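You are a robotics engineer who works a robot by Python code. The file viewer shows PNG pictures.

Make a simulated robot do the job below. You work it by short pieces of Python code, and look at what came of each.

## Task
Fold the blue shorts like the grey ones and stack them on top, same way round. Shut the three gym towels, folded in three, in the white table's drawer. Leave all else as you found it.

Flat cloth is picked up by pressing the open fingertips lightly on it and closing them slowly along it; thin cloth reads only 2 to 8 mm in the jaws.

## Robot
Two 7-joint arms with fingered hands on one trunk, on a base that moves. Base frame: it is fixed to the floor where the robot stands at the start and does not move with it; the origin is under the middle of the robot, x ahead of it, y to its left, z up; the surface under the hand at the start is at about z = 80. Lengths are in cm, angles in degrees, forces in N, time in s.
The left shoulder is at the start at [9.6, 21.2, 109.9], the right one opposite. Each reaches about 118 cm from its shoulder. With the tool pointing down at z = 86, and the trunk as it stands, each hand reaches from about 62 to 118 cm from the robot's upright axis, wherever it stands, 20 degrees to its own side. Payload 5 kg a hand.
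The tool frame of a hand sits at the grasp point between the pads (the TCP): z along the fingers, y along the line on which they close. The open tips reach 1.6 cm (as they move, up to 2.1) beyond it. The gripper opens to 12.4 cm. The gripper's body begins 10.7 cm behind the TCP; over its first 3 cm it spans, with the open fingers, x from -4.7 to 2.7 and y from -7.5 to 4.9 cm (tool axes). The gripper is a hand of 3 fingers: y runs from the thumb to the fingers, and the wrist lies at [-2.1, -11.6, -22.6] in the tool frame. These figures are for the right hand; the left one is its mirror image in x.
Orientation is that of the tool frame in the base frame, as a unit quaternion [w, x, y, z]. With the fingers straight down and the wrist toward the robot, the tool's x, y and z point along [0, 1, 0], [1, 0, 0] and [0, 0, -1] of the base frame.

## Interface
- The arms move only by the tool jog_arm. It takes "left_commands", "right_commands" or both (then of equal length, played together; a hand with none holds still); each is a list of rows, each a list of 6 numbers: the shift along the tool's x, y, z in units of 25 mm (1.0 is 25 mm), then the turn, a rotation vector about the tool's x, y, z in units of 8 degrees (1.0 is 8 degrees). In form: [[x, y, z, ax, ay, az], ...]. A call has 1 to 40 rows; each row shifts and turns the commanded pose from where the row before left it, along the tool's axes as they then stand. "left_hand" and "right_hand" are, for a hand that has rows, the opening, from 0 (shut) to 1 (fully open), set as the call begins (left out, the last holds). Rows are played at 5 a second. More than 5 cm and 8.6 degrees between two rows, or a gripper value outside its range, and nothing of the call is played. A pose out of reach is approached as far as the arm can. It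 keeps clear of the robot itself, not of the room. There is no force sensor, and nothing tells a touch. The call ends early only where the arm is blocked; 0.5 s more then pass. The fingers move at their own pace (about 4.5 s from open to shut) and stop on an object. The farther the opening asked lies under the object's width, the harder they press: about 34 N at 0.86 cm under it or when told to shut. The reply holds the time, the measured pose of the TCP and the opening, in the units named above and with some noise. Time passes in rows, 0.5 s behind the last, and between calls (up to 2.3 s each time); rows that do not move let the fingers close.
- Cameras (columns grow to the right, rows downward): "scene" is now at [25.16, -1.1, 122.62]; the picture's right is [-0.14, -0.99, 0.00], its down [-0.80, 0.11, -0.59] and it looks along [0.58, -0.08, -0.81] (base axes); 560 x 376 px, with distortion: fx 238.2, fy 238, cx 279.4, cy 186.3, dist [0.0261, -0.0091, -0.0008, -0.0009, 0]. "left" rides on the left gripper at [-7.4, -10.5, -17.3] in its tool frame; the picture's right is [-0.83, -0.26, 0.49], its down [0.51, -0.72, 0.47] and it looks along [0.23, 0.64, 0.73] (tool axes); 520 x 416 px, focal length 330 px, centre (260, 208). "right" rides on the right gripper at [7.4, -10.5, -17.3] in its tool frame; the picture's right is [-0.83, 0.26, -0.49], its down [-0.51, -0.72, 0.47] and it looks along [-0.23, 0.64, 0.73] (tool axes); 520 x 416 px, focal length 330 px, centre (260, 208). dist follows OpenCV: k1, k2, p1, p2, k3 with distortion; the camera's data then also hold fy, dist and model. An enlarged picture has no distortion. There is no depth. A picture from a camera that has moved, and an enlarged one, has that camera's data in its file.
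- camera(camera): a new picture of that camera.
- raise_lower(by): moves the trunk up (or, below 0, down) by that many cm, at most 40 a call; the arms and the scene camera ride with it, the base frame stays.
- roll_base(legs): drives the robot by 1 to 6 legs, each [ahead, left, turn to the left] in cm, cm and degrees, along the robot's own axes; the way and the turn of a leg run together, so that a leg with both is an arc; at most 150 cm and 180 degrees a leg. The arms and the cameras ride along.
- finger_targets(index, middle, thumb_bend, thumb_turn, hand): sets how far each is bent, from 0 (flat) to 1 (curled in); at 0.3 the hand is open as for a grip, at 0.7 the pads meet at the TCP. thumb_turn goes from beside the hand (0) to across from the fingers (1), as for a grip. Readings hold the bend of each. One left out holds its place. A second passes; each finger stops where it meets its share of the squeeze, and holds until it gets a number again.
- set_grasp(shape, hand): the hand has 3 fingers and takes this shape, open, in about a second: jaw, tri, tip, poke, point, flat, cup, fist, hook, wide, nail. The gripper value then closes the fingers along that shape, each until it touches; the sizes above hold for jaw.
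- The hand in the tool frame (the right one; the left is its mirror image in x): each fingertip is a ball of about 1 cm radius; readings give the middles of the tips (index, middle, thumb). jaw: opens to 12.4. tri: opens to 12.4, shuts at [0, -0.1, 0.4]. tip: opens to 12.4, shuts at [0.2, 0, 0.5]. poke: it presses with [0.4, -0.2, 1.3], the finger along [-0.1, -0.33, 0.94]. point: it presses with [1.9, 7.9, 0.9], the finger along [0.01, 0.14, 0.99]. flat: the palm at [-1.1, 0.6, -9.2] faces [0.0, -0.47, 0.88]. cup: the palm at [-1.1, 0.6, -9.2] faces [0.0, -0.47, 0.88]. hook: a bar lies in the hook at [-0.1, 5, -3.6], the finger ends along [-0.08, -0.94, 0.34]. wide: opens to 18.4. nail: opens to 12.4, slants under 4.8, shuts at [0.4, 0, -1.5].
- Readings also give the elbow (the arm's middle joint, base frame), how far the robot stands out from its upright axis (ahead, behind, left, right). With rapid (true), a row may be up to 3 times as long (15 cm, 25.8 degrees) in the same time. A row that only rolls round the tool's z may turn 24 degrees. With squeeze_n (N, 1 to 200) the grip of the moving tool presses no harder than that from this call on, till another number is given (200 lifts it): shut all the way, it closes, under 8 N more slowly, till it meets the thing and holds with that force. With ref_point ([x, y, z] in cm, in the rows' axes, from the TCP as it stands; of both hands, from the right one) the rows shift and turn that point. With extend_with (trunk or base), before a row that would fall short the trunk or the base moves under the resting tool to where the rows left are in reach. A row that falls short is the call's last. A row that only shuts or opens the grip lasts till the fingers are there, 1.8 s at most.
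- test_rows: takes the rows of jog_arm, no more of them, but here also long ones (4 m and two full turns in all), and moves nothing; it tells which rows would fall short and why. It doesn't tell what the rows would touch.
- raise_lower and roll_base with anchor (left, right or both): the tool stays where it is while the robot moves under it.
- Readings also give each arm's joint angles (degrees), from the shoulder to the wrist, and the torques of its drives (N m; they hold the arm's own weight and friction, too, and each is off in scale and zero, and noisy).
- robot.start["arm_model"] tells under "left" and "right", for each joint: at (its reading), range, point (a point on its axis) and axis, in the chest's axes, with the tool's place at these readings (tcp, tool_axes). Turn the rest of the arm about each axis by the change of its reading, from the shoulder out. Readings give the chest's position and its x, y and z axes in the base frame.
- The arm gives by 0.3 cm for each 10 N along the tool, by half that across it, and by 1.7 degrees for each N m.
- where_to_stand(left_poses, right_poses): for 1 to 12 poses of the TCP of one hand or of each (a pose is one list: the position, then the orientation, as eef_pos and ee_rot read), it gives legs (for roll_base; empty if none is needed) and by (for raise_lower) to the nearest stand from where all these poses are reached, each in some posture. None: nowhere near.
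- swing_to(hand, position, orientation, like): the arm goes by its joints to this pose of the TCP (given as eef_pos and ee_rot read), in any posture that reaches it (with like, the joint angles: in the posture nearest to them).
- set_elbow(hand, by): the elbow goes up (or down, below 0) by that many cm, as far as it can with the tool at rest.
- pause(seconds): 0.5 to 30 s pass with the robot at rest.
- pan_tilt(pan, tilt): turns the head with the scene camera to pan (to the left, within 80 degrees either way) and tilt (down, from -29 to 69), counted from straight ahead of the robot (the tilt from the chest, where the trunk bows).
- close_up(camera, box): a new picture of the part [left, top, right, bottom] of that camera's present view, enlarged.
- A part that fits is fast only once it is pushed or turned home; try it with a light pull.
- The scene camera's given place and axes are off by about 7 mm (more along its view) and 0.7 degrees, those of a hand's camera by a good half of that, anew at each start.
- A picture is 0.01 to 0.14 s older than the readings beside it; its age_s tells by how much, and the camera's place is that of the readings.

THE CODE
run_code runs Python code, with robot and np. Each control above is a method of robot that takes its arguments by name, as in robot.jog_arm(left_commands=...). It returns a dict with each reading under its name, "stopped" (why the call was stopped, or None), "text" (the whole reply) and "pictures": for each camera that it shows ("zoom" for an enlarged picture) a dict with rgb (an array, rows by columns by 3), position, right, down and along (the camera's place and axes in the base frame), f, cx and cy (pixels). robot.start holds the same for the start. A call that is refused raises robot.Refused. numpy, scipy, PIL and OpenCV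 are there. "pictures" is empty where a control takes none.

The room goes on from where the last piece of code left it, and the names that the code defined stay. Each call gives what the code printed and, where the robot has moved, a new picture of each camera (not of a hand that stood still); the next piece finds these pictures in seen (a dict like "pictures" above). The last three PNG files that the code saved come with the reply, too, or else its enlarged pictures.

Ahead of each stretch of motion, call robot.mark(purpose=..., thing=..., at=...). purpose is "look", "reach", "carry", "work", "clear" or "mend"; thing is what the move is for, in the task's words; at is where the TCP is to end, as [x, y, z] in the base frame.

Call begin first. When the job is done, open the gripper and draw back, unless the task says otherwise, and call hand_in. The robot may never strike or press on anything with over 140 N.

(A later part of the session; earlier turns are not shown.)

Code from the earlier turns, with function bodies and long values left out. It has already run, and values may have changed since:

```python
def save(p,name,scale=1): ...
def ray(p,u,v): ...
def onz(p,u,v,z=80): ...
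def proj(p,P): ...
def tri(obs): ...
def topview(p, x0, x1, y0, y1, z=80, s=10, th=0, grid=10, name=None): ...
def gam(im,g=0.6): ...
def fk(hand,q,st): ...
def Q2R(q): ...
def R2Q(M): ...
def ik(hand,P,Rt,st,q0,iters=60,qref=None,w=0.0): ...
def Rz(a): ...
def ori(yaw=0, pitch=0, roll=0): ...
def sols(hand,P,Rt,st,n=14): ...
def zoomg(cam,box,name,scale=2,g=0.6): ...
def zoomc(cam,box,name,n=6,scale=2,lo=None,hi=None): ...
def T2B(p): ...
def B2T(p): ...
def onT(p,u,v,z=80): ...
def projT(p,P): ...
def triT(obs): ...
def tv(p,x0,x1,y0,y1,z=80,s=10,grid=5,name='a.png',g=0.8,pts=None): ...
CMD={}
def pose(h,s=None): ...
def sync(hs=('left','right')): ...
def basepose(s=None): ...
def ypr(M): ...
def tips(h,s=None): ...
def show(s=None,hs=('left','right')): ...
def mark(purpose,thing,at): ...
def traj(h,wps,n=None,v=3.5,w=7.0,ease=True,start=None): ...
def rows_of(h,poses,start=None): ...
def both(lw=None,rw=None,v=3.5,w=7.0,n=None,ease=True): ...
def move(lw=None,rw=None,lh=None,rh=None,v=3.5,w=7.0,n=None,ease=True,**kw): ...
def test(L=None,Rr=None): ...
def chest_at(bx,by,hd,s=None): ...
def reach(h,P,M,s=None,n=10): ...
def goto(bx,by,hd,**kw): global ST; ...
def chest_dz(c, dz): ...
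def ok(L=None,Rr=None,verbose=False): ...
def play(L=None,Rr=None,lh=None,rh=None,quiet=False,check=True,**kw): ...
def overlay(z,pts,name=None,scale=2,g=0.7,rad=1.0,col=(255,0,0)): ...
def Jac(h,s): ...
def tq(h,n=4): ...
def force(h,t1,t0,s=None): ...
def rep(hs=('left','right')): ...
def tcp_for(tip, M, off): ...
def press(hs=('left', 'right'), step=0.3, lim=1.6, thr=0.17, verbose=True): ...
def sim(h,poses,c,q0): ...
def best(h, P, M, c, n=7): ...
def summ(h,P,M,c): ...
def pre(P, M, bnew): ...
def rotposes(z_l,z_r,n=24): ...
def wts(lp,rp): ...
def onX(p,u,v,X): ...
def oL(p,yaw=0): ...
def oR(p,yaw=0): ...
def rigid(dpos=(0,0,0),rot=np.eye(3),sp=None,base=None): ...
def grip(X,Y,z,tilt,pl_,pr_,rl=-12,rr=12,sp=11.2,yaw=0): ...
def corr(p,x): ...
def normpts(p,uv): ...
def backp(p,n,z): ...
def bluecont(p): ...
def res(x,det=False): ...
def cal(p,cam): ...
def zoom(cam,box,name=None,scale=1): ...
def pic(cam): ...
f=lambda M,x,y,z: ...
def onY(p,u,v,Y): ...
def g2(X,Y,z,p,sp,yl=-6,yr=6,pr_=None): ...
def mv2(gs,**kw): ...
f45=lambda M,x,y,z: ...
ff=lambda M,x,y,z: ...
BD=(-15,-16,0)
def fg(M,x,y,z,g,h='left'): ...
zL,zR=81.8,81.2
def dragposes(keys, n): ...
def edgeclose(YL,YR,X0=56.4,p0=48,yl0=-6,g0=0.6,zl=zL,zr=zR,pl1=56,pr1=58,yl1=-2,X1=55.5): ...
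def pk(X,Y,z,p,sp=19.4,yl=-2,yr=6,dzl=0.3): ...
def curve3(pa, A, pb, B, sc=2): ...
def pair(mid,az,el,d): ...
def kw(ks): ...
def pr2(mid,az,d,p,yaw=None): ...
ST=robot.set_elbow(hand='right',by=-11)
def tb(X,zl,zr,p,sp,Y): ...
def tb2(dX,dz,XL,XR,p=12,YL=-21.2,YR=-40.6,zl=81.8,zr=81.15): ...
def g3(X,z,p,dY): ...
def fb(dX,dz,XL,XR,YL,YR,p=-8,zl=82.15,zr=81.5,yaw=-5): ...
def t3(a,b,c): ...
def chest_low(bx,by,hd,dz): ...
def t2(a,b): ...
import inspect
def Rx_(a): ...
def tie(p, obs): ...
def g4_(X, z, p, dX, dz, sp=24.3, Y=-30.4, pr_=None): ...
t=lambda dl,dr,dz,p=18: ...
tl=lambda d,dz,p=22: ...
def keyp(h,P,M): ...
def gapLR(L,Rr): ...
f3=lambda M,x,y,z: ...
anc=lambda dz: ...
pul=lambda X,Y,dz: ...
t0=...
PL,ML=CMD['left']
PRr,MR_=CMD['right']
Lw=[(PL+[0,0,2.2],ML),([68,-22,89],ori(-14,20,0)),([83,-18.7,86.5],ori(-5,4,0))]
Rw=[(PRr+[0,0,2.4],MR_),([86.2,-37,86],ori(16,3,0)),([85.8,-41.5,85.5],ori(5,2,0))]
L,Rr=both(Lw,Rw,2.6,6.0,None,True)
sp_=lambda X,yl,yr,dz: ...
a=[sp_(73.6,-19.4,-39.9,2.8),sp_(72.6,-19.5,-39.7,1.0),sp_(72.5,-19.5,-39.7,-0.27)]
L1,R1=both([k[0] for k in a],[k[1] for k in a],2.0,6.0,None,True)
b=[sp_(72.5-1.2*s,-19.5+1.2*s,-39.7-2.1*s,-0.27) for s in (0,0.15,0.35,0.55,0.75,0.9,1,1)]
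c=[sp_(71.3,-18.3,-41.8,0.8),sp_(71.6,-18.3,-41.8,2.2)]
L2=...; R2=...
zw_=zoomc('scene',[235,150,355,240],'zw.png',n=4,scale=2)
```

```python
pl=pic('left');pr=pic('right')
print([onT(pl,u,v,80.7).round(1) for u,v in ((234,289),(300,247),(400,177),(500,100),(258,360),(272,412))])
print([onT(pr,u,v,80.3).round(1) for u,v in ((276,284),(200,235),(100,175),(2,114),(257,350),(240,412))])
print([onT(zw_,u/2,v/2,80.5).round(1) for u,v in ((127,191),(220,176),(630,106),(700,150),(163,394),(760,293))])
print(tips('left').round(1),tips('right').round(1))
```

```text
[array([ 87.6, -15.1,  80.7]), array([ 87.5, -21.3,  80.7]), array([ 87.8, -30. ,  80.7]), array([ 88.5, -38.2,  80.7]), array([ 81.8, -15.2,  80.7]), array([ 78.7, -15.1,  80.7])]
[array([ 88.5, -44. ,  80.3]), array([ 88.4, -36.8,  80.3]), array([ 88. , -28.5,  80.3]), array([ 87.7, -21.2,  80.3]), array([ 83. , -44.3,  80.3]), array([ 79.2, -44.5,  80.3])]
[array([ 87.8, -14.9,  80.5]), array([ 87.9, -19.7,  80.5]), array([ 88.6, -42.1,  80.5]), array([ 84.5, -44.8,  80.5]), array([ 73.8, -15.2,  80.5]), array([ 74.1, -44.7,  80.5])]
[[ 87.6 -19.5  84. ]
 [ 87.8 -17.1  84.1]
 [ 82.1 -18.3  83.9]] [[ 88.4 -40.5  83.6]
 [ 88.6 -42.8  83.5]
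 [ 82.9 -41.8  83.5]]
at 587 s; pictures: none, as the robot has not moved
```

```python
mark('reach','green towel',[84.3,-29.8,81.4])
move([([83.9,-18.35,83.1],ori(-5,1.8,0)),([83.9,-18.35,82.0],None)],[([84.8,-41.15,82.6],ori(5,1.8,0)),([84.8,-41.15,81.4],None)],v=1.0,quiet=True)
t0={h:np.array(ST[h+'_joint torques']) for h in ('left','right')}
press(step=0.28,lim=0.9)
play([CMD['left']]*7,[CMD['right']]*7,lh=0,rh=0)
print(ST['left_fingertips'],ST['right_fingertips'])
zl_=zoomc('left',[170,190,370,390],'zl.png',n=3,scale=1.5)
zr_=zoomc('right',[150,190,350,390],'zr.png',n=3,scale=1.5)
zw_=zoomc('scene',[235,150,355,240],'zw.png',n=4,scale=2)
```

```text
left cmd z 81.72 lag 0.23 F [-1.5  1.1  7.1]
right cmd z 81.12 lag 0.17 F [-0.9 -1.2  6. ]
t 591.0 stopped None base [ -0.51 -14.11  -7.9 ] chest [ -0.68 -13.82 136.93]
  left [ 83.82 -18.29  82.18] ypr [-4.9  2.1  0.1] gap 0.0 err [-0.08  0.06  0.46] elbow [ 43.  18. 110.] q [ 63  24 -68  74  24 -61  58]
  right [ 84.71 -41.1   81.41] ypr [5.2 1.9 0.2] gap 0.0 err [-0.09  0.05  0.29] elbow [ 37. -61. 123.] q [  83   29 -103   64   56  -31   45]
[[-0.93, 0.54, 0.58], [1.59, 0.64, 0.61], [0.08, -1.45, 0.46]] [[0.85, 0.65, 0.56], [-1.61, 0.47, 0.41], [0.03, -1.46, 0.42]]
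at 591 s; pictures: scene, right, left, zl.png, zr.png, zw.png
```

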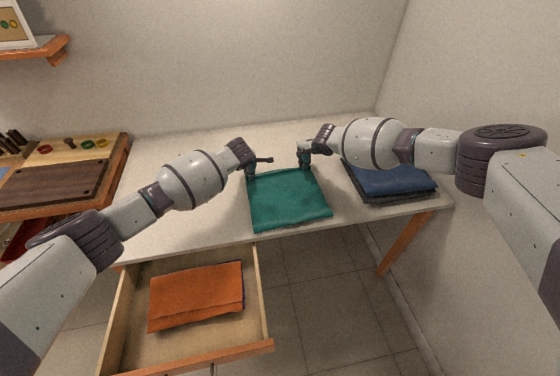

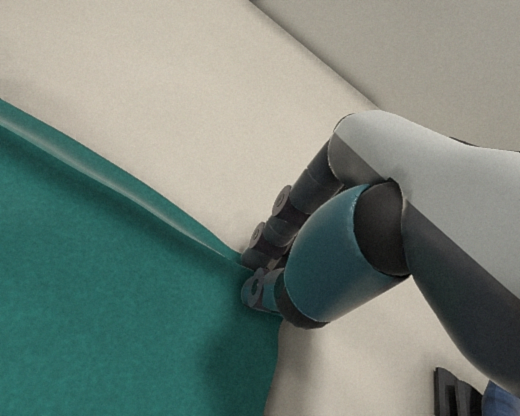

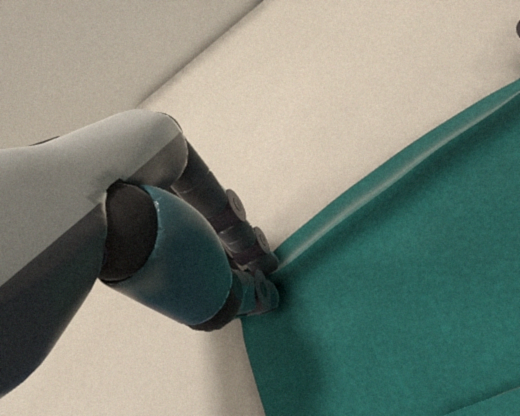

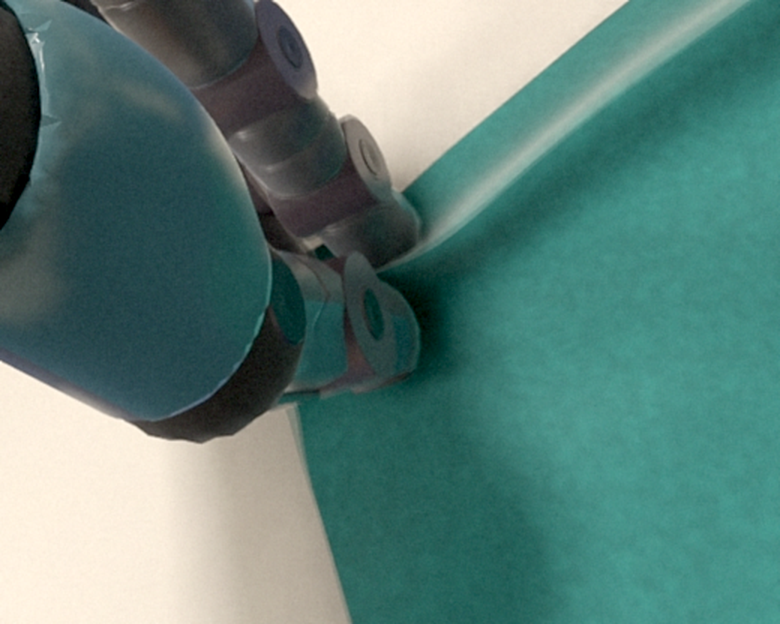

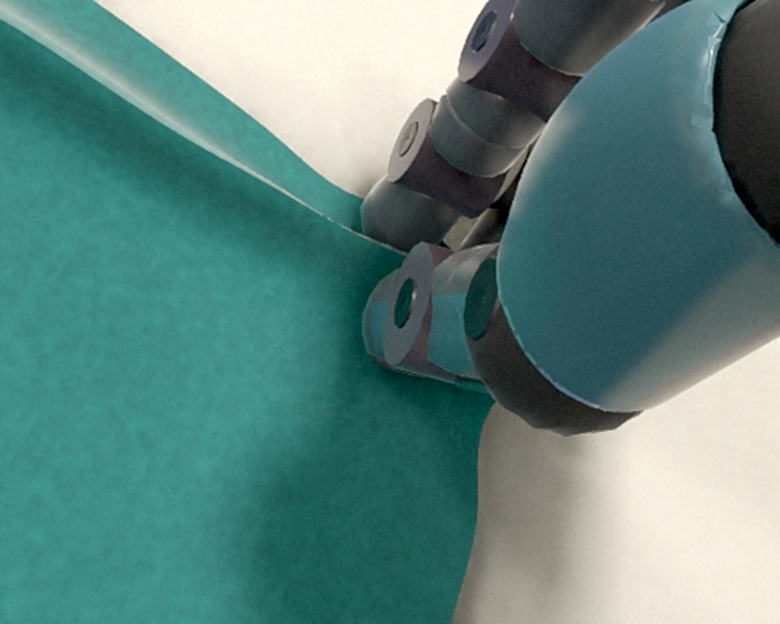

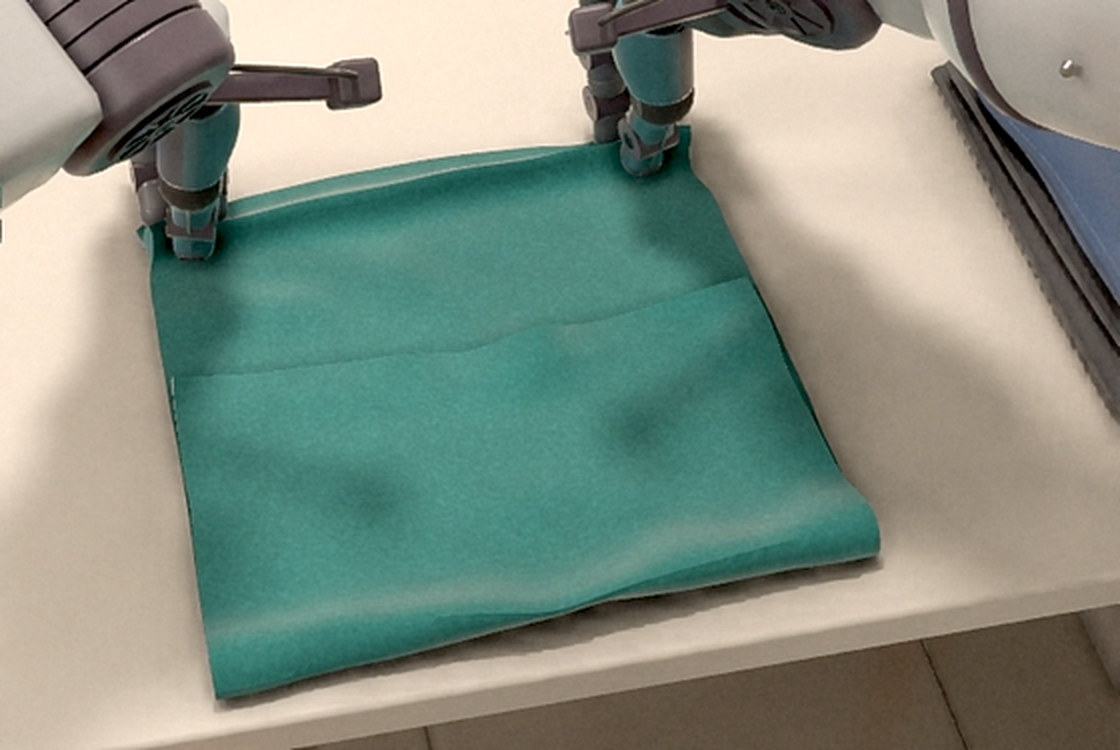

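```python
def g5_(X,z,p,dx=0.7): return ([X,-18.3,z+0.3],ori(-5.5,p,0)),([X+dx,-41.3,z-0.3],ori(5.5,p,0))
gs=[g5_(83.3,84.3,2,0.85),g5_(81,87.9,2),g5_(76.5,90.1,2),g5_(72,89.3,2),g5_(68.7,86.6,1),g5_(67.2,84.2,0)]
L,Rr=both([a for a,b in gs],[b for a,b in gs],1.8,6.0,None,True);print(len(L))
mark('work','green towel',[67.5,-29.8,84.2])
play(L,Rr)
zl_=zoomc('left',[170,100,520,380],'zl.png',n=3,scale=1.6)
zw_=zoomc('scene',[235,150,355,240],'zw.png',n=4,scale=2)
tv([zw_],48,104,-58,-4,z=81.3,s=14,name='a.png');
```

```text
16
t 595.0 stopped None base [ -0.51 -14.11  -7.9 ] chest [ -0.42 -13.9  136.94]
  left [ 67.21 -18.19  84.33] ypr [-5.4  0.2  0.2] gap 0.0 err [ 0.01  0.11 -0.17] elbow [ 38.  26. 108.] q [ 56  33 -70 102  19 -76  69]
  right [ 67.91 -41.31  83.86] ypr [5.3 0.  0.2] gap 0.0 err [ 0.01 -0.01 -0.04] elbow [ 27. -72. 125.] q [  82   47 -103   98   37  -43   64]
at 595 s; pictures: scene, right, left, zl.png, zw.png, a.png
```

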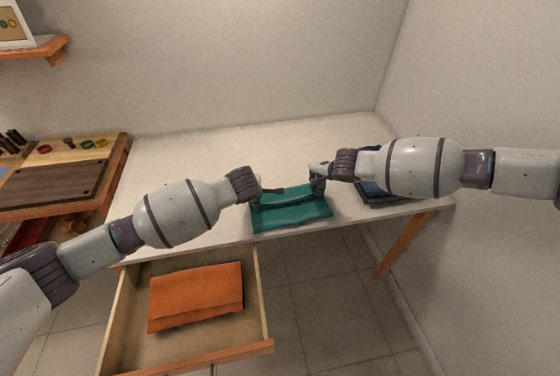

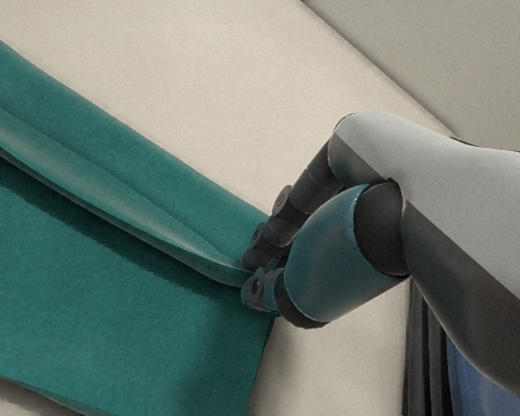

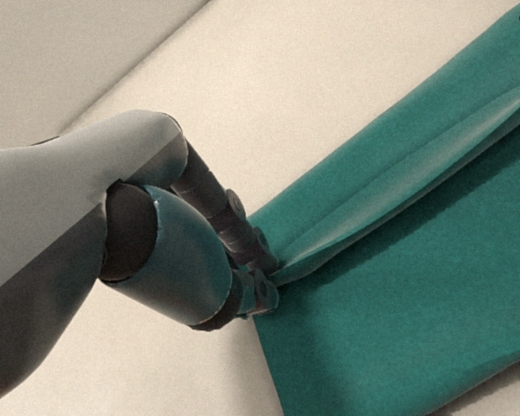

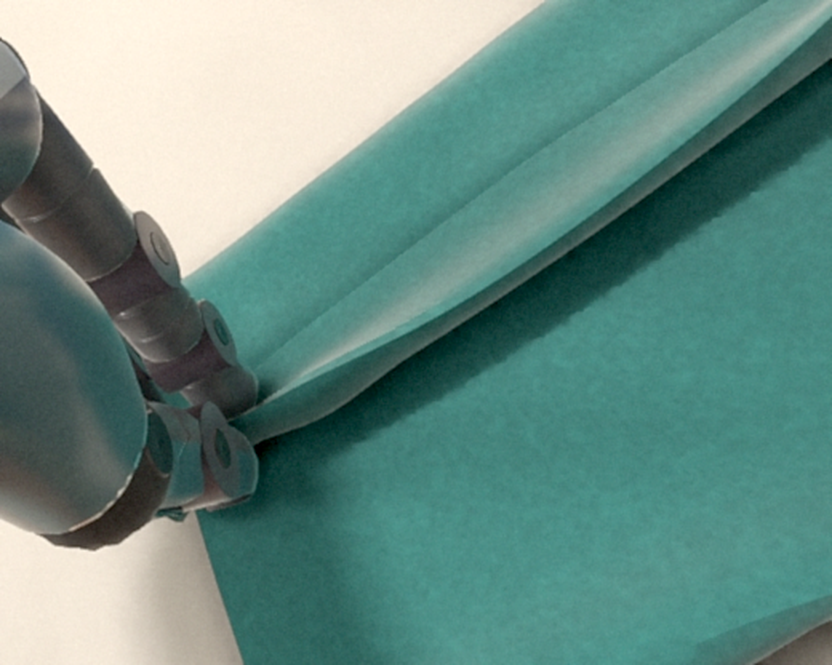

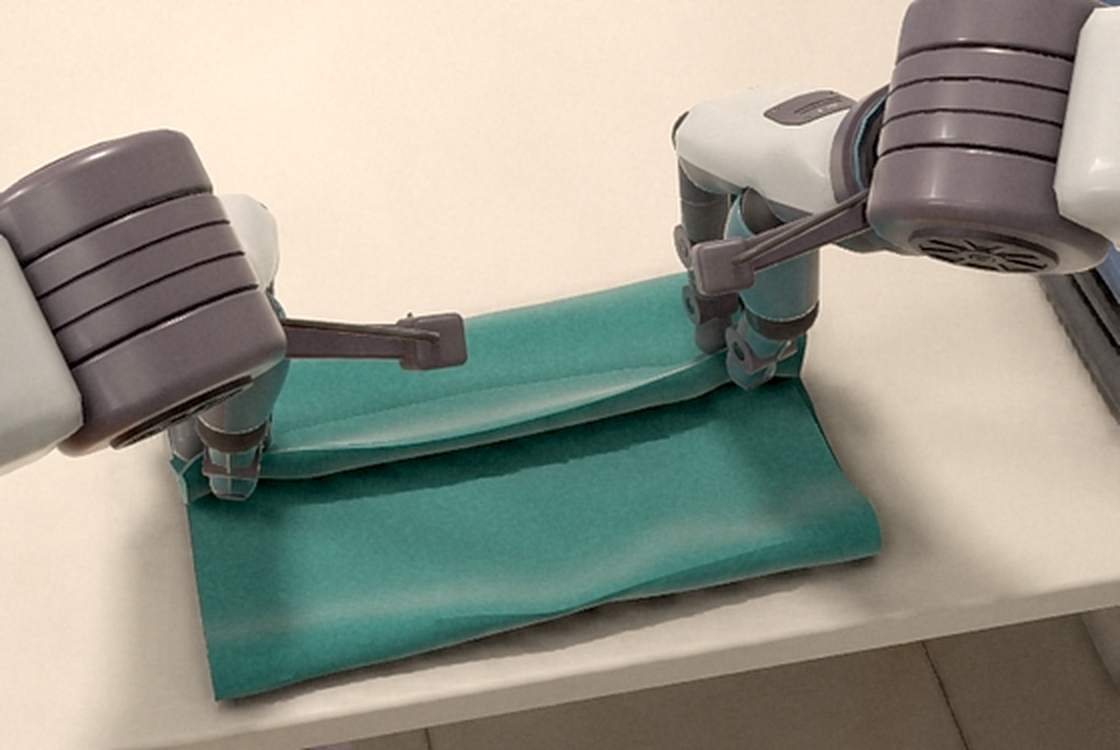

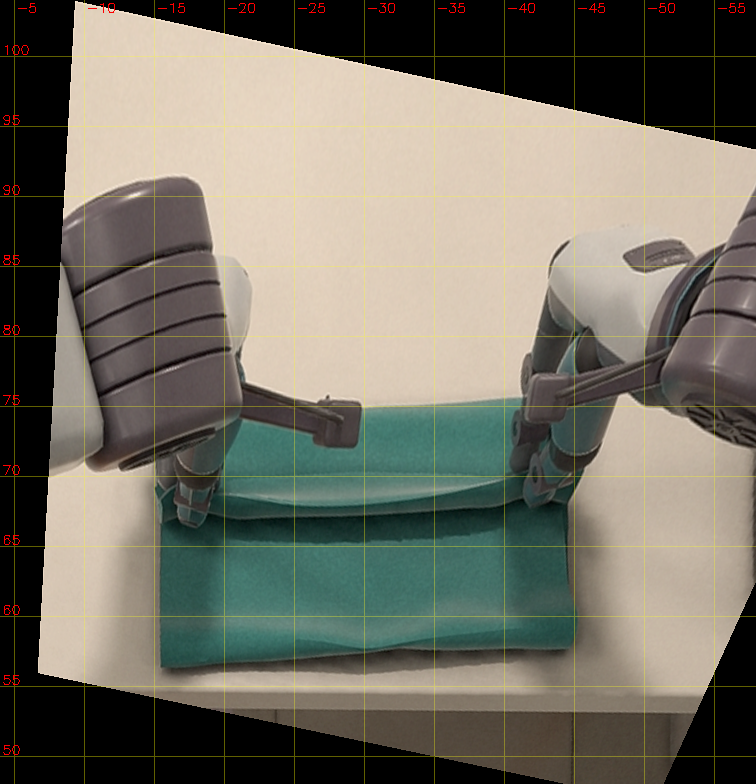

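```python
mark('clear','green towel',[68,-29.8,85])
gs=[g5_(67.2,84.2,0)]*2+[g5_(67.2+0.9*s,84.2+0.8*s,-8*s) for s in (0.1,0.3,0.5,0.7,0.85,1,1)]
play([a for a,b in gs],[b for a,b in gs],lh=0.45,rh=0.45)
print(tips('left').round(1),tips('right').round(1))
zl_=zoomc('left',[170,100,520,380],'zl.png',n=3,scale=1.6)
zr_=zoomc('right',[0,100,350,380],'zr.png',n=3,scale=1.6)
zw_=zoomc('scene',[235,165,355,245],'zw.png',n=4,scale=2)
```

```text
Traceback (most recent call last):
  File "code254", line 3, in <module>
    play([a for a,b in gs],[b for a,b in gs],lh=0.45,rh=0.45)
    ~~~~^^^^^^^^^^^^^^^^^^^^^^^^^^^^^^^^^^^^^^^^^^^^^^^^^^^^^
  File "code17", line 13, in play
    if check and (L or Rr) and not ok(L,Rr): raise RuntimeError('out of reach')
                                   ~~^^^^^^
  File "code17", line 7, in ok
    a[h+'_commands']=rows_of(h,s)
                     ~~~~~~~^^^^^
  File "code12", line 53, in rows_of
    out.append([float(x) for x in np.r_[M.T@(q-p)/2.5,np.degrees(R.from_matrix(M.T@N).as_rotvec())/8]]);p,M=q,N
                                             ~^~
TypeError: unsupported operand type(s) for -: 'list' and 'list'
at 595 s; pictures: none, as the robot has not moved
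```

```python
A_=lambda ps_:[(np.array(p,float),M) for p,M in ps_]
play(A_([a for a,b in gs]),A_([b for a,b in gs]),lh=0.45,rh=0.45)
print(tips('left').round(1),tips('right').round(1))
zl_=zoomc('left',[170,100,520,380],'zl.png',n=3,scale=1.6)
zr_=zoomc('right',[0,100,350,380],'zr.png',n=3,scale=1.6)
zw_=zoomc('scene',[235,165,355,245],'zw.png',n=4,scale=2)
```

```text
t 598.1 stopped None base [ -0.51 -14.11  -7.9 ] chest [ -0.41 -13.89 136.93]
  left [ 68.11 -18.24  85.05] ypr [-5.4 -7.8  0.3] gap 5.67 err [ 0.01  0.06 -0.25] elbow [ 40.  24. 109.] q [ 59  31 -68  98  29 -79  64]
  right [ 68.81 -41.3   84.55] ypr [ 5.5 -8.3  0. ] gap 5.57 err [ 0.01 -0.   -0.15] elbow [ 30. -70. 127.] q [  86   44 -104   92   53  -46   53]
[[ 71.7 -19.3  84.1]
 [ 72.  -17.1  84.1]
 [ 64.3 -17.8  85.3]] [[ 72.4 -40.1  83.5]
 [ 72.5 -42.6  83.5]
 [ 64.9 -41.7  84.7]]
at 598 s; pictures: scene, right, left, zl.png, zr.png, zw.png
```

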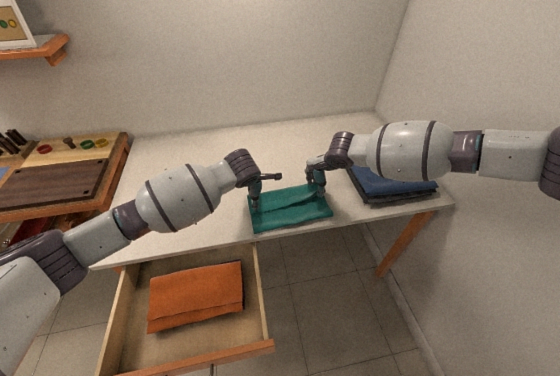

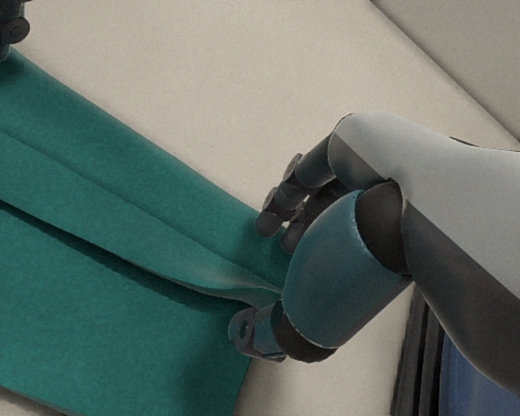

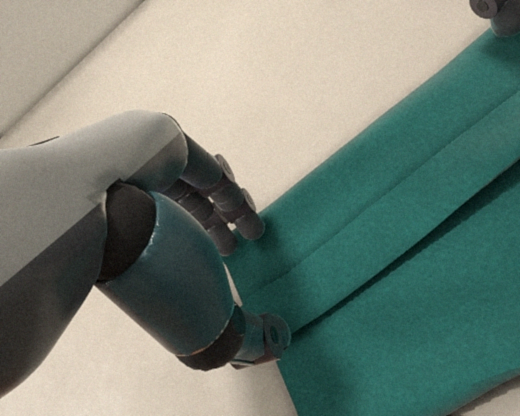

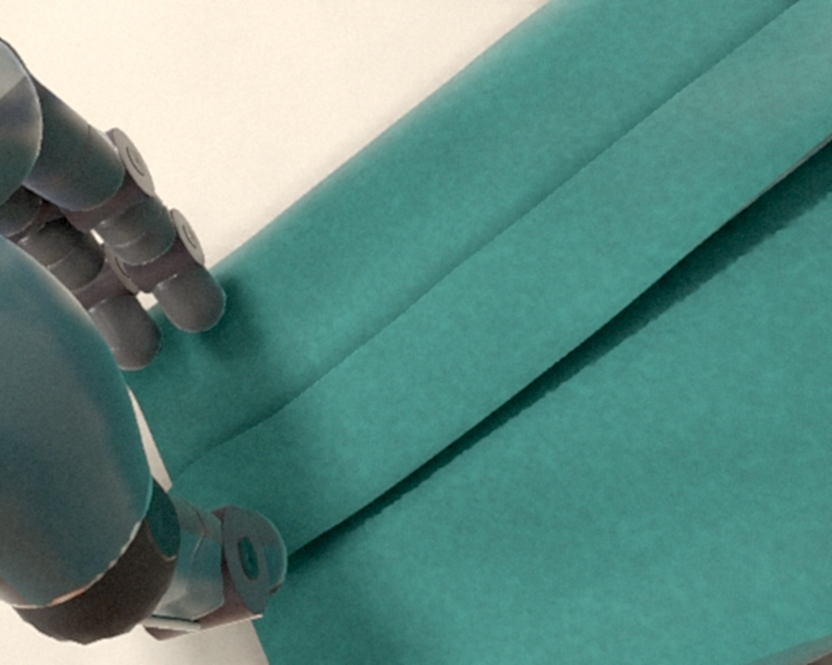

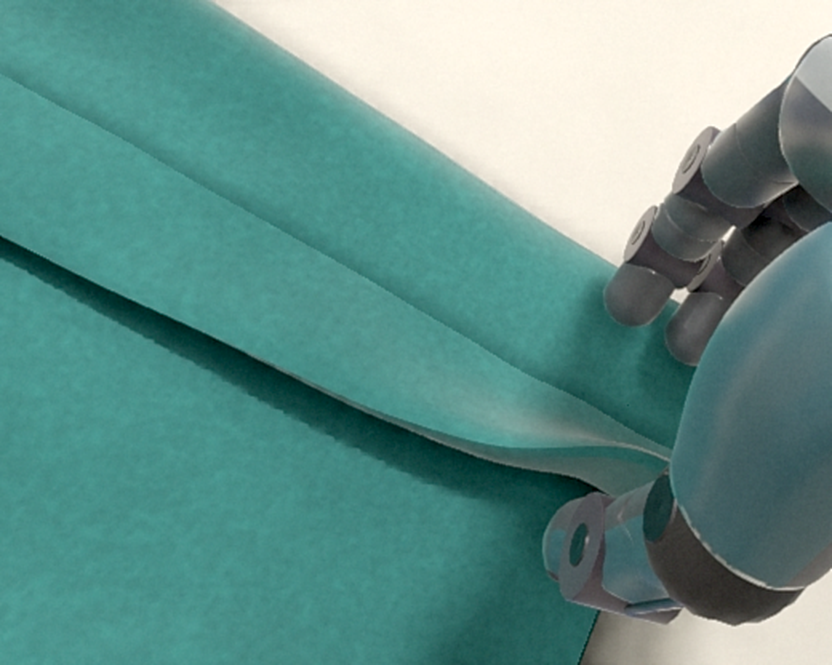

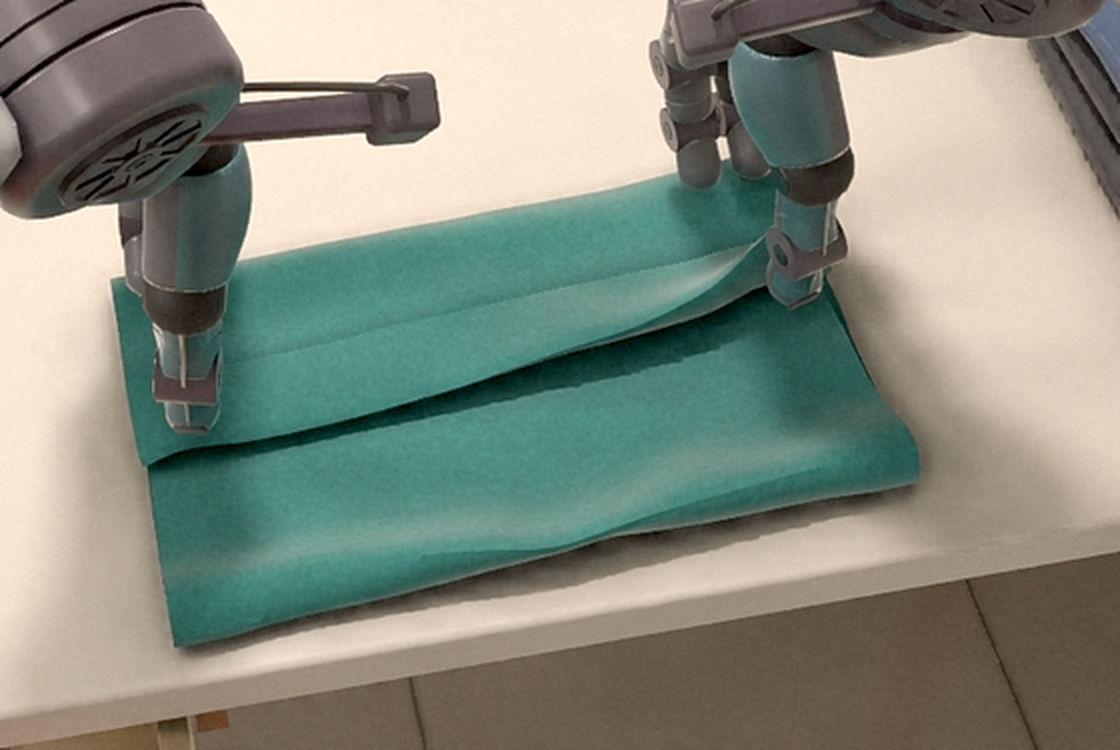

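```python
s=1.6
print('L edge',[onT(zl_,u/s,v/s,82.3).round(1) for u,v in ((185,462),(280,410),(450,272),(650,118))],'fold',[onT(zl_,u/s,v/s,82.2).round(1) for u,v in ((290,552),(450,445),(650,285))])
print('R edge',[onT(zr_,u/s,v/s,82).round(1) for u,v in ((668,447),(560,392),(450,325),(200,185))],'fold',[onT(zr_,u/s,v/s,82).round(1) for u,v in ((600,490),(500,462),(350,405),(100,285))])
curve3(zr_,[(660*2/s,443*2/s),(600*2/s,412*2/s),(560*2/s,392*2/s),(500*2/s,355*2/s)],zw_,[(765,232),(750,245),(700,255),(650,266),(560,288)])
curve3(zr_,[(660*2/s,455*2/s),(600*2/s,440*2/s),(540*2/s,445*2/s)],zw_,[(768,232),(745,255),(720,285),(690,302),(640,322)])
curve3(zr_,[(600*2/s,488*2/s),(540*2/s,470*2/s),(450*2/s,445*2/s)],zw_,[(768,286),(730,300),(680,322),(600,345),(540,362)])
```

```text
L edge [array([ 68.6, -16.2,  82.3]), array([ 68.3, -19.6,  82.3]), array([ 68.9, -25.9,  82.3]), array([ 69.3, -32.5,  82.3])] fold [array([ 64.7, -17.9,  82.2]), array([ 64.9, -23.2,  82.2]), array([ 65.6, -29.6,  82.2])]
R edge [array([ 70.2, -43.8,  82. ]), array([ 69.7, -39.8,  82. ]), array([ 69.5, -35.9,  82. ]), array([ 68.8, -28.2,  82. ])] fold [array([ 67.8, -42.3,  82. ]), array([ 66.9, -39.3,  82. ]), array([ 66. , -34.9,  82. ]), array([ 65.2, -28.3,  82. ])]
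(825.0, 553.75) -> [765. 232.] [ 69.  -42.2  84.2] 0.39
(750.0, 515.0) -> [739. 247.] [ 69.6 -41.1  82.6] 0.01
(700.0, 490.0) -> [709. 253.] [ 69.3 -39.6  82.9] 0.01
(625.0, 443.75) -> [661. 264.] [ 69.2 -37.6  82.8] 0.01
(825.0, 568.75) -> [768. 232.] [ 68.4 -42.   84.9] 0.38
(750.0, 550.0) -> [751. 249.] [ 68.3 -41.   83.9] 0.0
(675.0, 556.25) -> [725. 278.] [ 67.4 -39.7  83.4] 0.01
(750.0, 610.0) -> [768. 286.] [ 67.8 -42.   82.1] 0.25
(675.0, 587.5) -> [739. 297.] [ 67.2 -40.3  82.4] 0.0
(562.5, 556.25) -> [684. 320.] [ 66.4 -37.7  82.5] 0.02
at 598 s; pictures: none, as the robot has not moved
```

```python
t=lambda d,dz,p=-12:fb(d,dz,70.4,71.4,-19.9,-40.2,p=p,yaw=0)
b=[t(0.9,1.3,-10),t(0.4,0.7),t(0,0.3),t(-0.7,0.2),t(-1.4,0.25),t(-2.2,0.5),t(-3.0,0.9),t(-3.9,1.3),t(-4.9,1.5),t(-6.0,1.55),t(-7.1,1.6),t(-7.9,2.0),t(-8.2,3.0,-10),t(-7.9,4.2,-8),t(-7.5,4.8,-6)]
mark('work','green towel',[59.5,-30,87])
play([k[0] for k in b],[k[1] for k in b])
zl_=zoomc('left',[170,40,520,320],'zl.png',n=3,scale=1.6)
zw_=zoomc('scene',[235,165,355,245],'zw.png',n=4,scale=2)
tv([zw_],48,84,-52,-8,z=81.3,s=20,name='a.png');
```

```text
t 601.5 stopped None base [ -0.51 -14.11  -7.9 ] chest [ -0.42 -13.9  136.94]
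  left [ 59.06 -19.38  87.65] ypr [-6.  -6.   0.2] gap 5.65 err [-0.03  0.12 -0.2 ] elbow [ 38.  26. 109.] q [ 56  34 -70 112  25 -86  71]
  right [ 60.15 -40.67  87.2 ] ypr [ 6.  -6.   0.2] gap 5.59 err [ 0.06 -0.07 -0.  ] elbow [ 24. -75. 128.] q [  86   52 -105  109   43  -51   63]
at 601 s; pictures: scene, right, left, zl.png, zw.png, a.png
```

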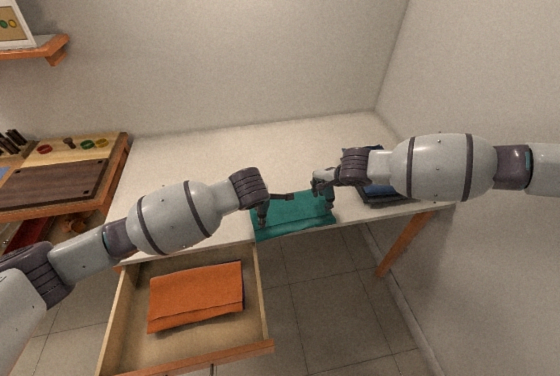

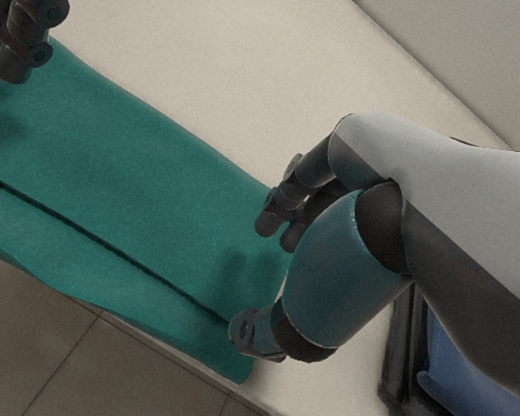

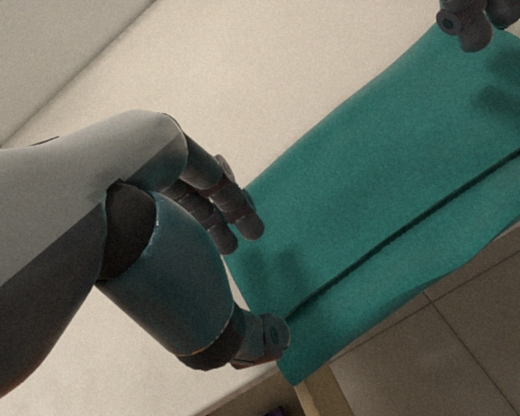

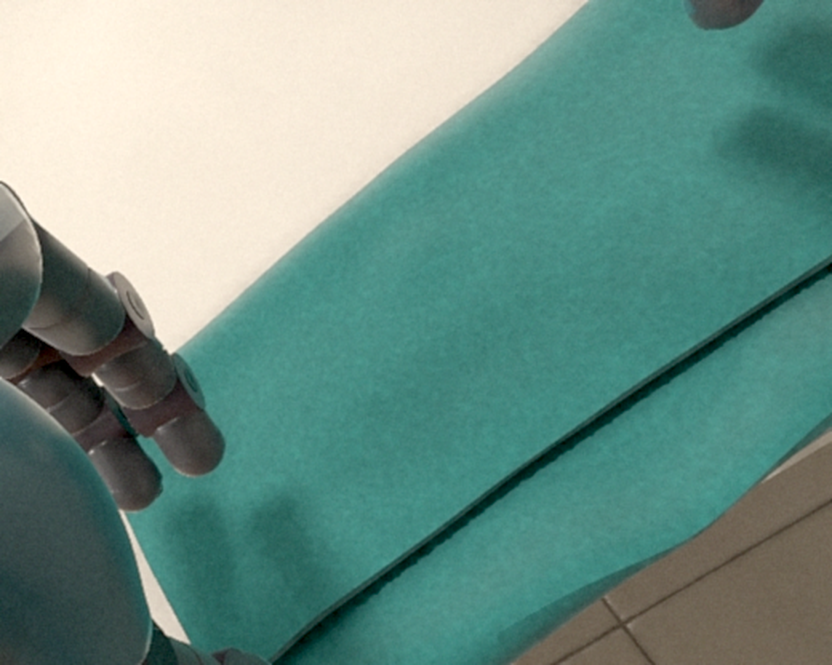

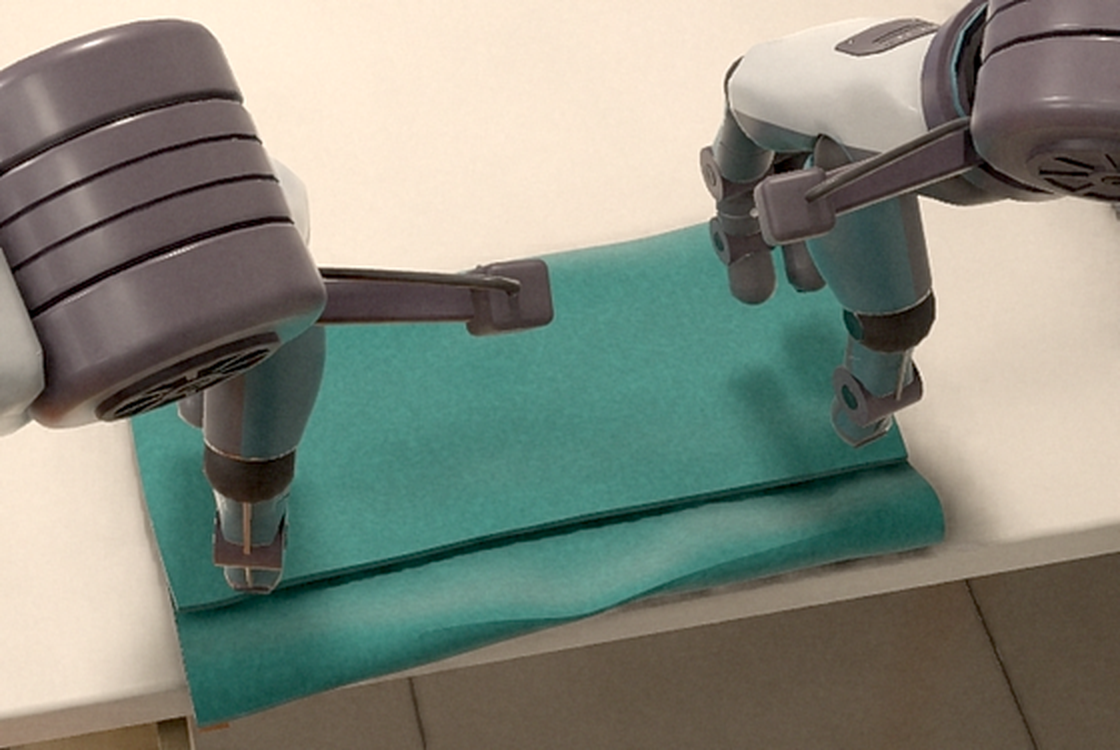

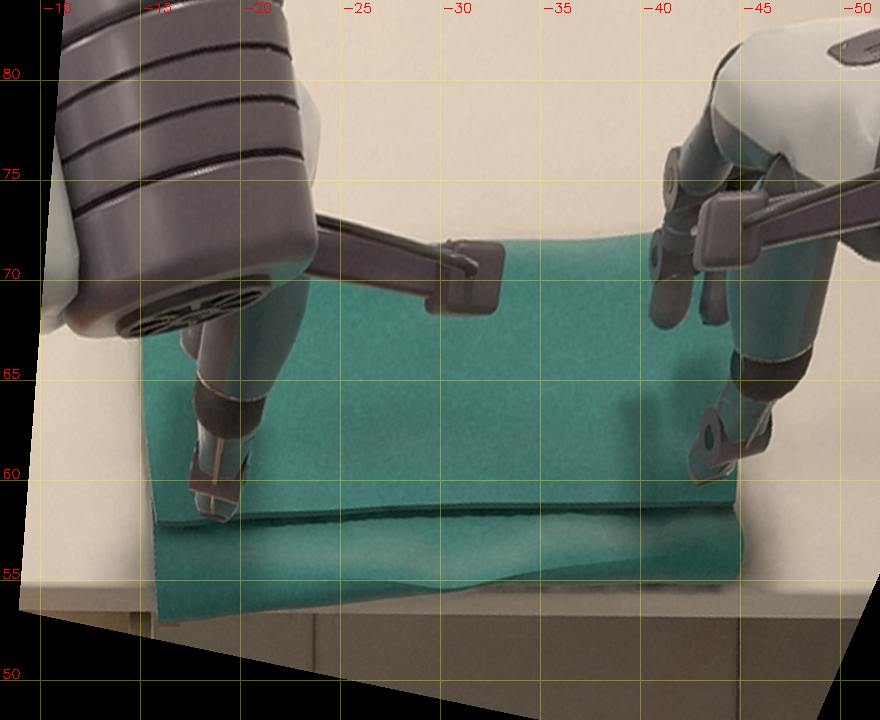

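```python
print(BD,zL,zR,[k for k in ST.keys()])
c2=chest_at(*BD) if len(inspect.signature(chest_at).parameters)>=3 else None
k0=(60.7,-20.3,61.2,-40,-6,6,-1,zL,zR,.6)
Ld,Rd=dragposes([k0,(60.0,-26,60.3,-45.7,-6,6,10,zL,zR,.6),(56.4,-26,56.4,-45.7,-6,6,48,zL,zR,.6)],[7,8])
Le,Re=edgeclose(-26,-45.7)
car=[pk(53.6,-35.7,86.5,54,19.2),pk(51.5,-30,93,49,19.2),pk(49.5,-12,93,46,19.2),pk(49.5,6,89.5,45,19.2),pk(51.3,6,85.7,45),pk(51.2,6,82.4,42),pk(48.6,6,79.4,37),pk(45.3,6,77.4,33),pk(42.6,6,76.6,31),pk(37,6,77.6,16)]
Lc=traj('left',[a for a,b in car],n=30,start=Le[-1]);Rc=traj('right',[b for a,b in car],n=30,start=Re[-1])
for h,P in (('left',[CMD['left']]+Ld+Le+Lc),('right',[CMD['right']]+Rd+Re+Rc)):
    o=sim(h,P,c2,ST[h+'_joint angles'] if h+'_joint angles' in ST else ({'left':[56,34,-70,112,25,-86,71],'right':[86,52,-105,109,43,-51,63]}[h]))
    for i in range(0,len(o),4): print(h,i,o[i][0].round(),round(o[i][1],2),o[i][2][3].round())
```

```text
(-15, -16, 0) 81.8 81.2 ['stopped', 'text', 't', 'left_eef_pos', 'left_ee_rot', 'left_finger_gap', 'left_shape', 'left_bend', 'left_fingertips', 'left_joint angles', 'left_joint torques', 'left_elbow', 'right_eef_pos', 'right_ee_rot', 'right_finger_gap', 'right_shape', 'right_bend', 'right_fingertips', 'right_joint angles', 'right_joint torques', 'right_elbow', "left joints allow a turn about the tool's z of", "right joints allow a turn about the tool's z of", 'trunk travel left (down, up)', 'robot x, y, heading', 'stands out', 'chest position', 'chest axes', 'head pan, tilt', 'pictures']
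left 0 [ 65.  22. -70.  88.  32. -75.  56.] 0.0 [ 25.  20. 111.]
left 4 [ 58.  21. -75.  92.  12. -69.  67.] 0.03 [ 22.  19. 106.]
left 8 [ 55.  20. -77.  93.  -2. -68.  74.] 0.0 [ 20.  18. 104.]
left 12 [ 48.  21. -80.  93. -31. -64.  89.] 0.0 [ 16.  19. 100.]
left 16 [ 44.  19. -83.  87. -56. -66. 104.] 0.02 [13. 17. 98.]
left 20 [ 44.  16. -83.  82. -63. -70. 108.] 0.02 [13. 15. 98.]
left 24 [ 44.  17. -83.  84. -62. -70. 107.] 0.0 [13. 16. 98.]
left 28 [ 44.  17. -83.  84. -62. -70. 106.] 0.0 [13. 16. 98.]
left 32 [ 45.  18. -81.  90. -58. -71. 101.] 0.0 [14. 17. 98.]
left 36 [ 46.  28. -77. 109. -45. -73.  88.] 0.0 [ 13.  25. 101.]
left 40 [ 45.  42. -75. 117. -42. -69.  92.] 0.0 [  9.  35. 106.]
left 44 [ 43.  57. -73. 119. -41. -60. 101.] 0.0 [  3.  44. 113.]
left 48 [ 40.  66. -72. 114. -48. -51. 115.] 0.0 [ -1.  48. 118.]
left 52 [ 39.  62. -75. 105. -46. -47. 115.] 0.0 [  0.  46. 114.]
left 56 [ 38.  67. -79. 115. -29. -47. 104.] 0.0 [ -2.  48. 118.]
right 0 [  88.   48. -104.   91.   53.  -46.   56.] 0.0 [ 21. -70. 129.]
right 4 [  78.   55. -102.   98.   24.  -39.   75.] 0.0 [ 15. -74. 124.]
right 8 [ 69.  59. -96. 100.   3. -36.  87.] 0.0 [ 11. -76. 122.]
right 12 [ 50.  59. -83.  99. -40. -40. 114.] 0.0 [  5. -76. 115.]
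right 16 [ 41.  55. -79.  93. -70. -50. 135.] 0.0 [  3. -74. 111.]
right 20 [ 40.  52. -79.  88. -79. -56. 142.] 0.0 [  4. -73. 109.]
right 24 [ 41.  53. -79.  90. -78. -55. 140.] 0.0 [  3. -73. 110.]
right 28 [ 41.  54. -79.  91. -78. -55. 140.] 0.0 [  3. -73. 110.]
right 32 [ 42.  57. -78.  97. -72. -53. 135.] 0.0 [  3. -75. 112.]
right 36 [ 46.  61. -76. 115. -50. -52. 112.] 0.0 [  3. -77. 116.]
right 40 [ 47.  51. -78. 118. -43. -61.  99.] 0.0 [  7. -72. 110.]
right 44 [ 48.  35. -80. 114. -40. -70.  90.] 0.0 [ 13. -62. 104.]
right 48 [ 48.  22. -82. 104. -42. -73.  88.] 0.03 [ 15. -51. 101.]
right 52 [ 45.  20. -83.  96. -39. -69.  92.] 0.0 [ 14. -50.  99.]
right 56 [ 42.  21. -83. 105. -25. -76.  84.] 0.0 [ 11. -51.  98.]
at 601 s; pictures: none, as the robot has not moved
```

```python
mark('reach','green towel',[57,-30,87])
goto(-15,-16,0,anchor='both')
pl=pic('left');pr=pic('right');ps=pic('scene')
zw_=zoomc('scene',[250,120,390,225],'zw.png',n=4,scale=2)
tv([zw_],48,84,-52,-8,z=81.3,s=20,name='a.png');
print([onT(pl,u,v,z).round(1) for u,v,z in ((293,385,80.5),(400,315,81),(300,308,82),(400,232,82),(500,162,82))])
print([onT(pr,u,v,z).round(1) for u,v,z in ((242,384,81),(150,335,81),(215,312,81.7),(100,242,81.7),(10,187,81.7))])
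```

```text
t 605.2 stopped None base [-14.79 -15.65   0.2 ] chest [-14.75 -15.73 136.92]
  left [ 59.23 -19.16  87.56] ypr [-5.6 -6.1  0.4] gap 5.65 err [0. 0. 0.] elbow [ 25.  20. 111.] q [ 65  22 -70  88  31 -75  56]
  right [ 60.24 -40.48  87.1 ] ypr [ 6.2 -6.2 -0.2] gap 5.59 err [0. 0. 0.] elbow [ 21. -70. 129.] q [  88   48 -104   91   53  -46   56]
[array([ 53.9, -15.8,  80.5]), array([ 54.1, -25. ,  81. ]), array([ 57.8, -19.4,  82. ]), array([ 58.5, -28.4,  82. ]), array([ 58.7, -36.2,  82. ])]
[array([ 55.3, -44.6,  81. ]), array([ 54.9, -36.9,  81. ]), array([ 58.4, -40. ,  81.7]), array([ 58.1, -30.4,  81.7]), array([ 57.9, -23.8,  81.7])]
at 605 s; pictures: scene, zw.png, a.png
```

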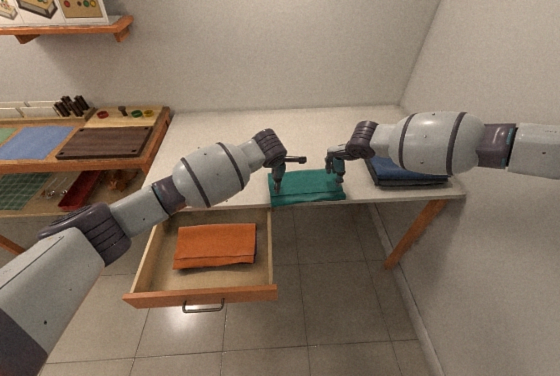

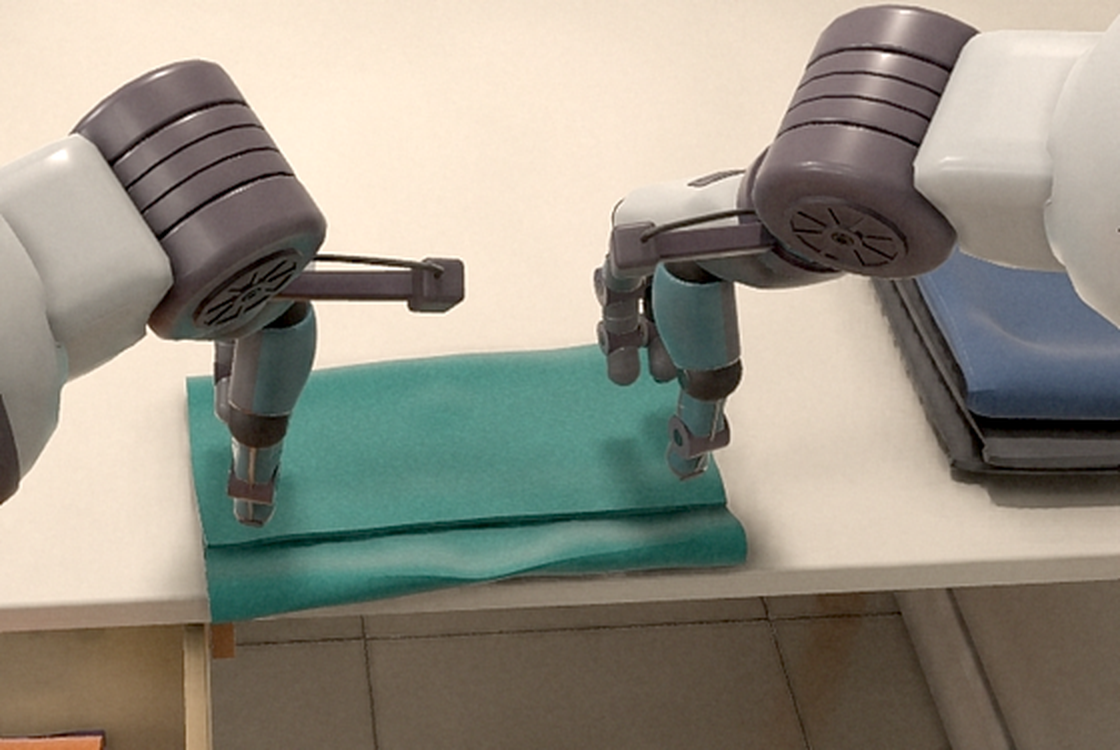

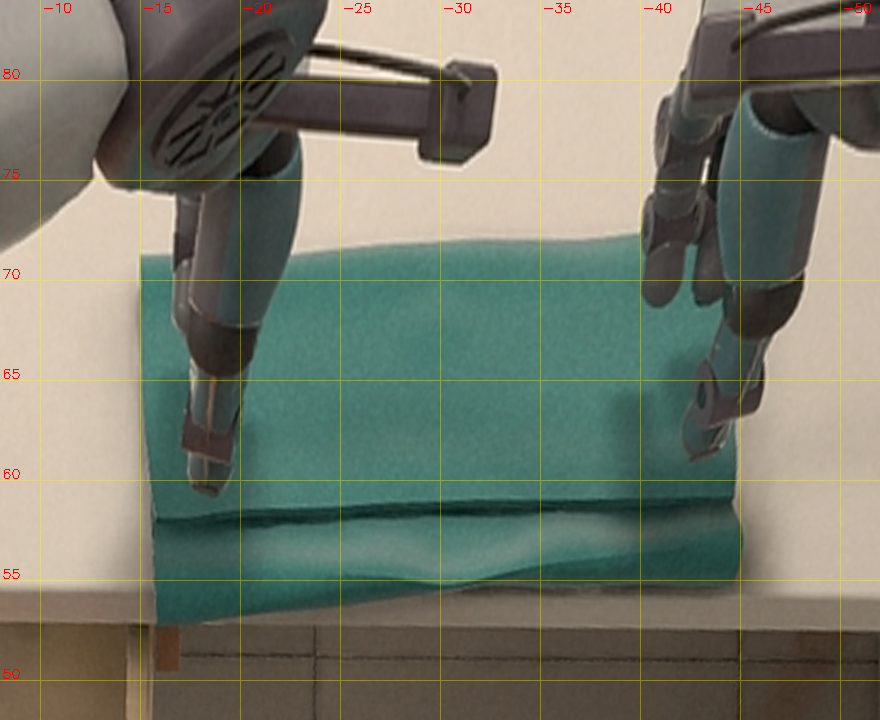

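```python
k0=(60.5,-20.3,61.2,-40,-6,6,-1,zL,zR,.6)
kU=(60.9,-20.2,61.6,-40,-6,6,-2,zL+1.8,zR+1.8,.6)
P=lambda k:(fg(ori(k[4],k[6],0),k[0],k[1],k[7],k[9],'left'),fg(ori(k[5],k[6],0),k[2],k[3],k[8],k[9],'right'))
L0,R0=both([P(kU)[0],P(k0)[0]],[P(kU)[1],P(k0)[1]],1.2,6.0,None,True)
Ld,Rd=dragposes([k0,(60.1,-25.6,60.4,-45.3,-6,6,8,zL,zR,.6),(56.4,-26,56.4,-45.7,-6,6,48,zL,zR,.6)],[7,9])
mark('reach','green towel',[54,-35.8,79])
play(L0+[L0[-1]]+Ld,R0+[R0[-1]]+Rd,lh=0.6,rh=0.6)
print(tips('left').round(1),tips('right').round(1))
zw_=zoomc('scene',[260,140,380,230],'zw.png',n=4,scale=2)
zl_=zoomc('left',[170,130,520,410],'zl.png',n=3,scale=1.6)
zr_=zoomc('right',[0,130,350,410],'zr.png',n=3,scale=1.6)
```

```text
t 610.5 stopped None base [-14.8  -15.65   0.2 ] chest [-14.86 -15.77 136.89]
  left [ 52.78 -26.06  78.94] ypr [-5.9 48.5 -0.3] gap 7.37 err [-0.11 -0.08  0.31] elbow [13. 18. 98.] q [ 44  20 -83  88 -54 -65 103]
  right [ 52.89 -45.72  78.26] ypr [ 5.9 48.1  0.1] gap 7.37 err [-0.01 -0.01  0.23] elbow [  3. -75. 112.] q [ 42  56 -80  94 -67 -49 133]
[[ 56.2 -27.3  82.2]
 [ 56.4 -24.9  82.1]
 [ 49.8 -25.8  75.2]] [[ 56.2 -44.6  81.4]
 [ 56.6 -46.8  81.4]
 [ 49.9 -46.   74.5]]
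at 610 s; pictures: scene, right, left, zw.png, zl.png, zr.png
```

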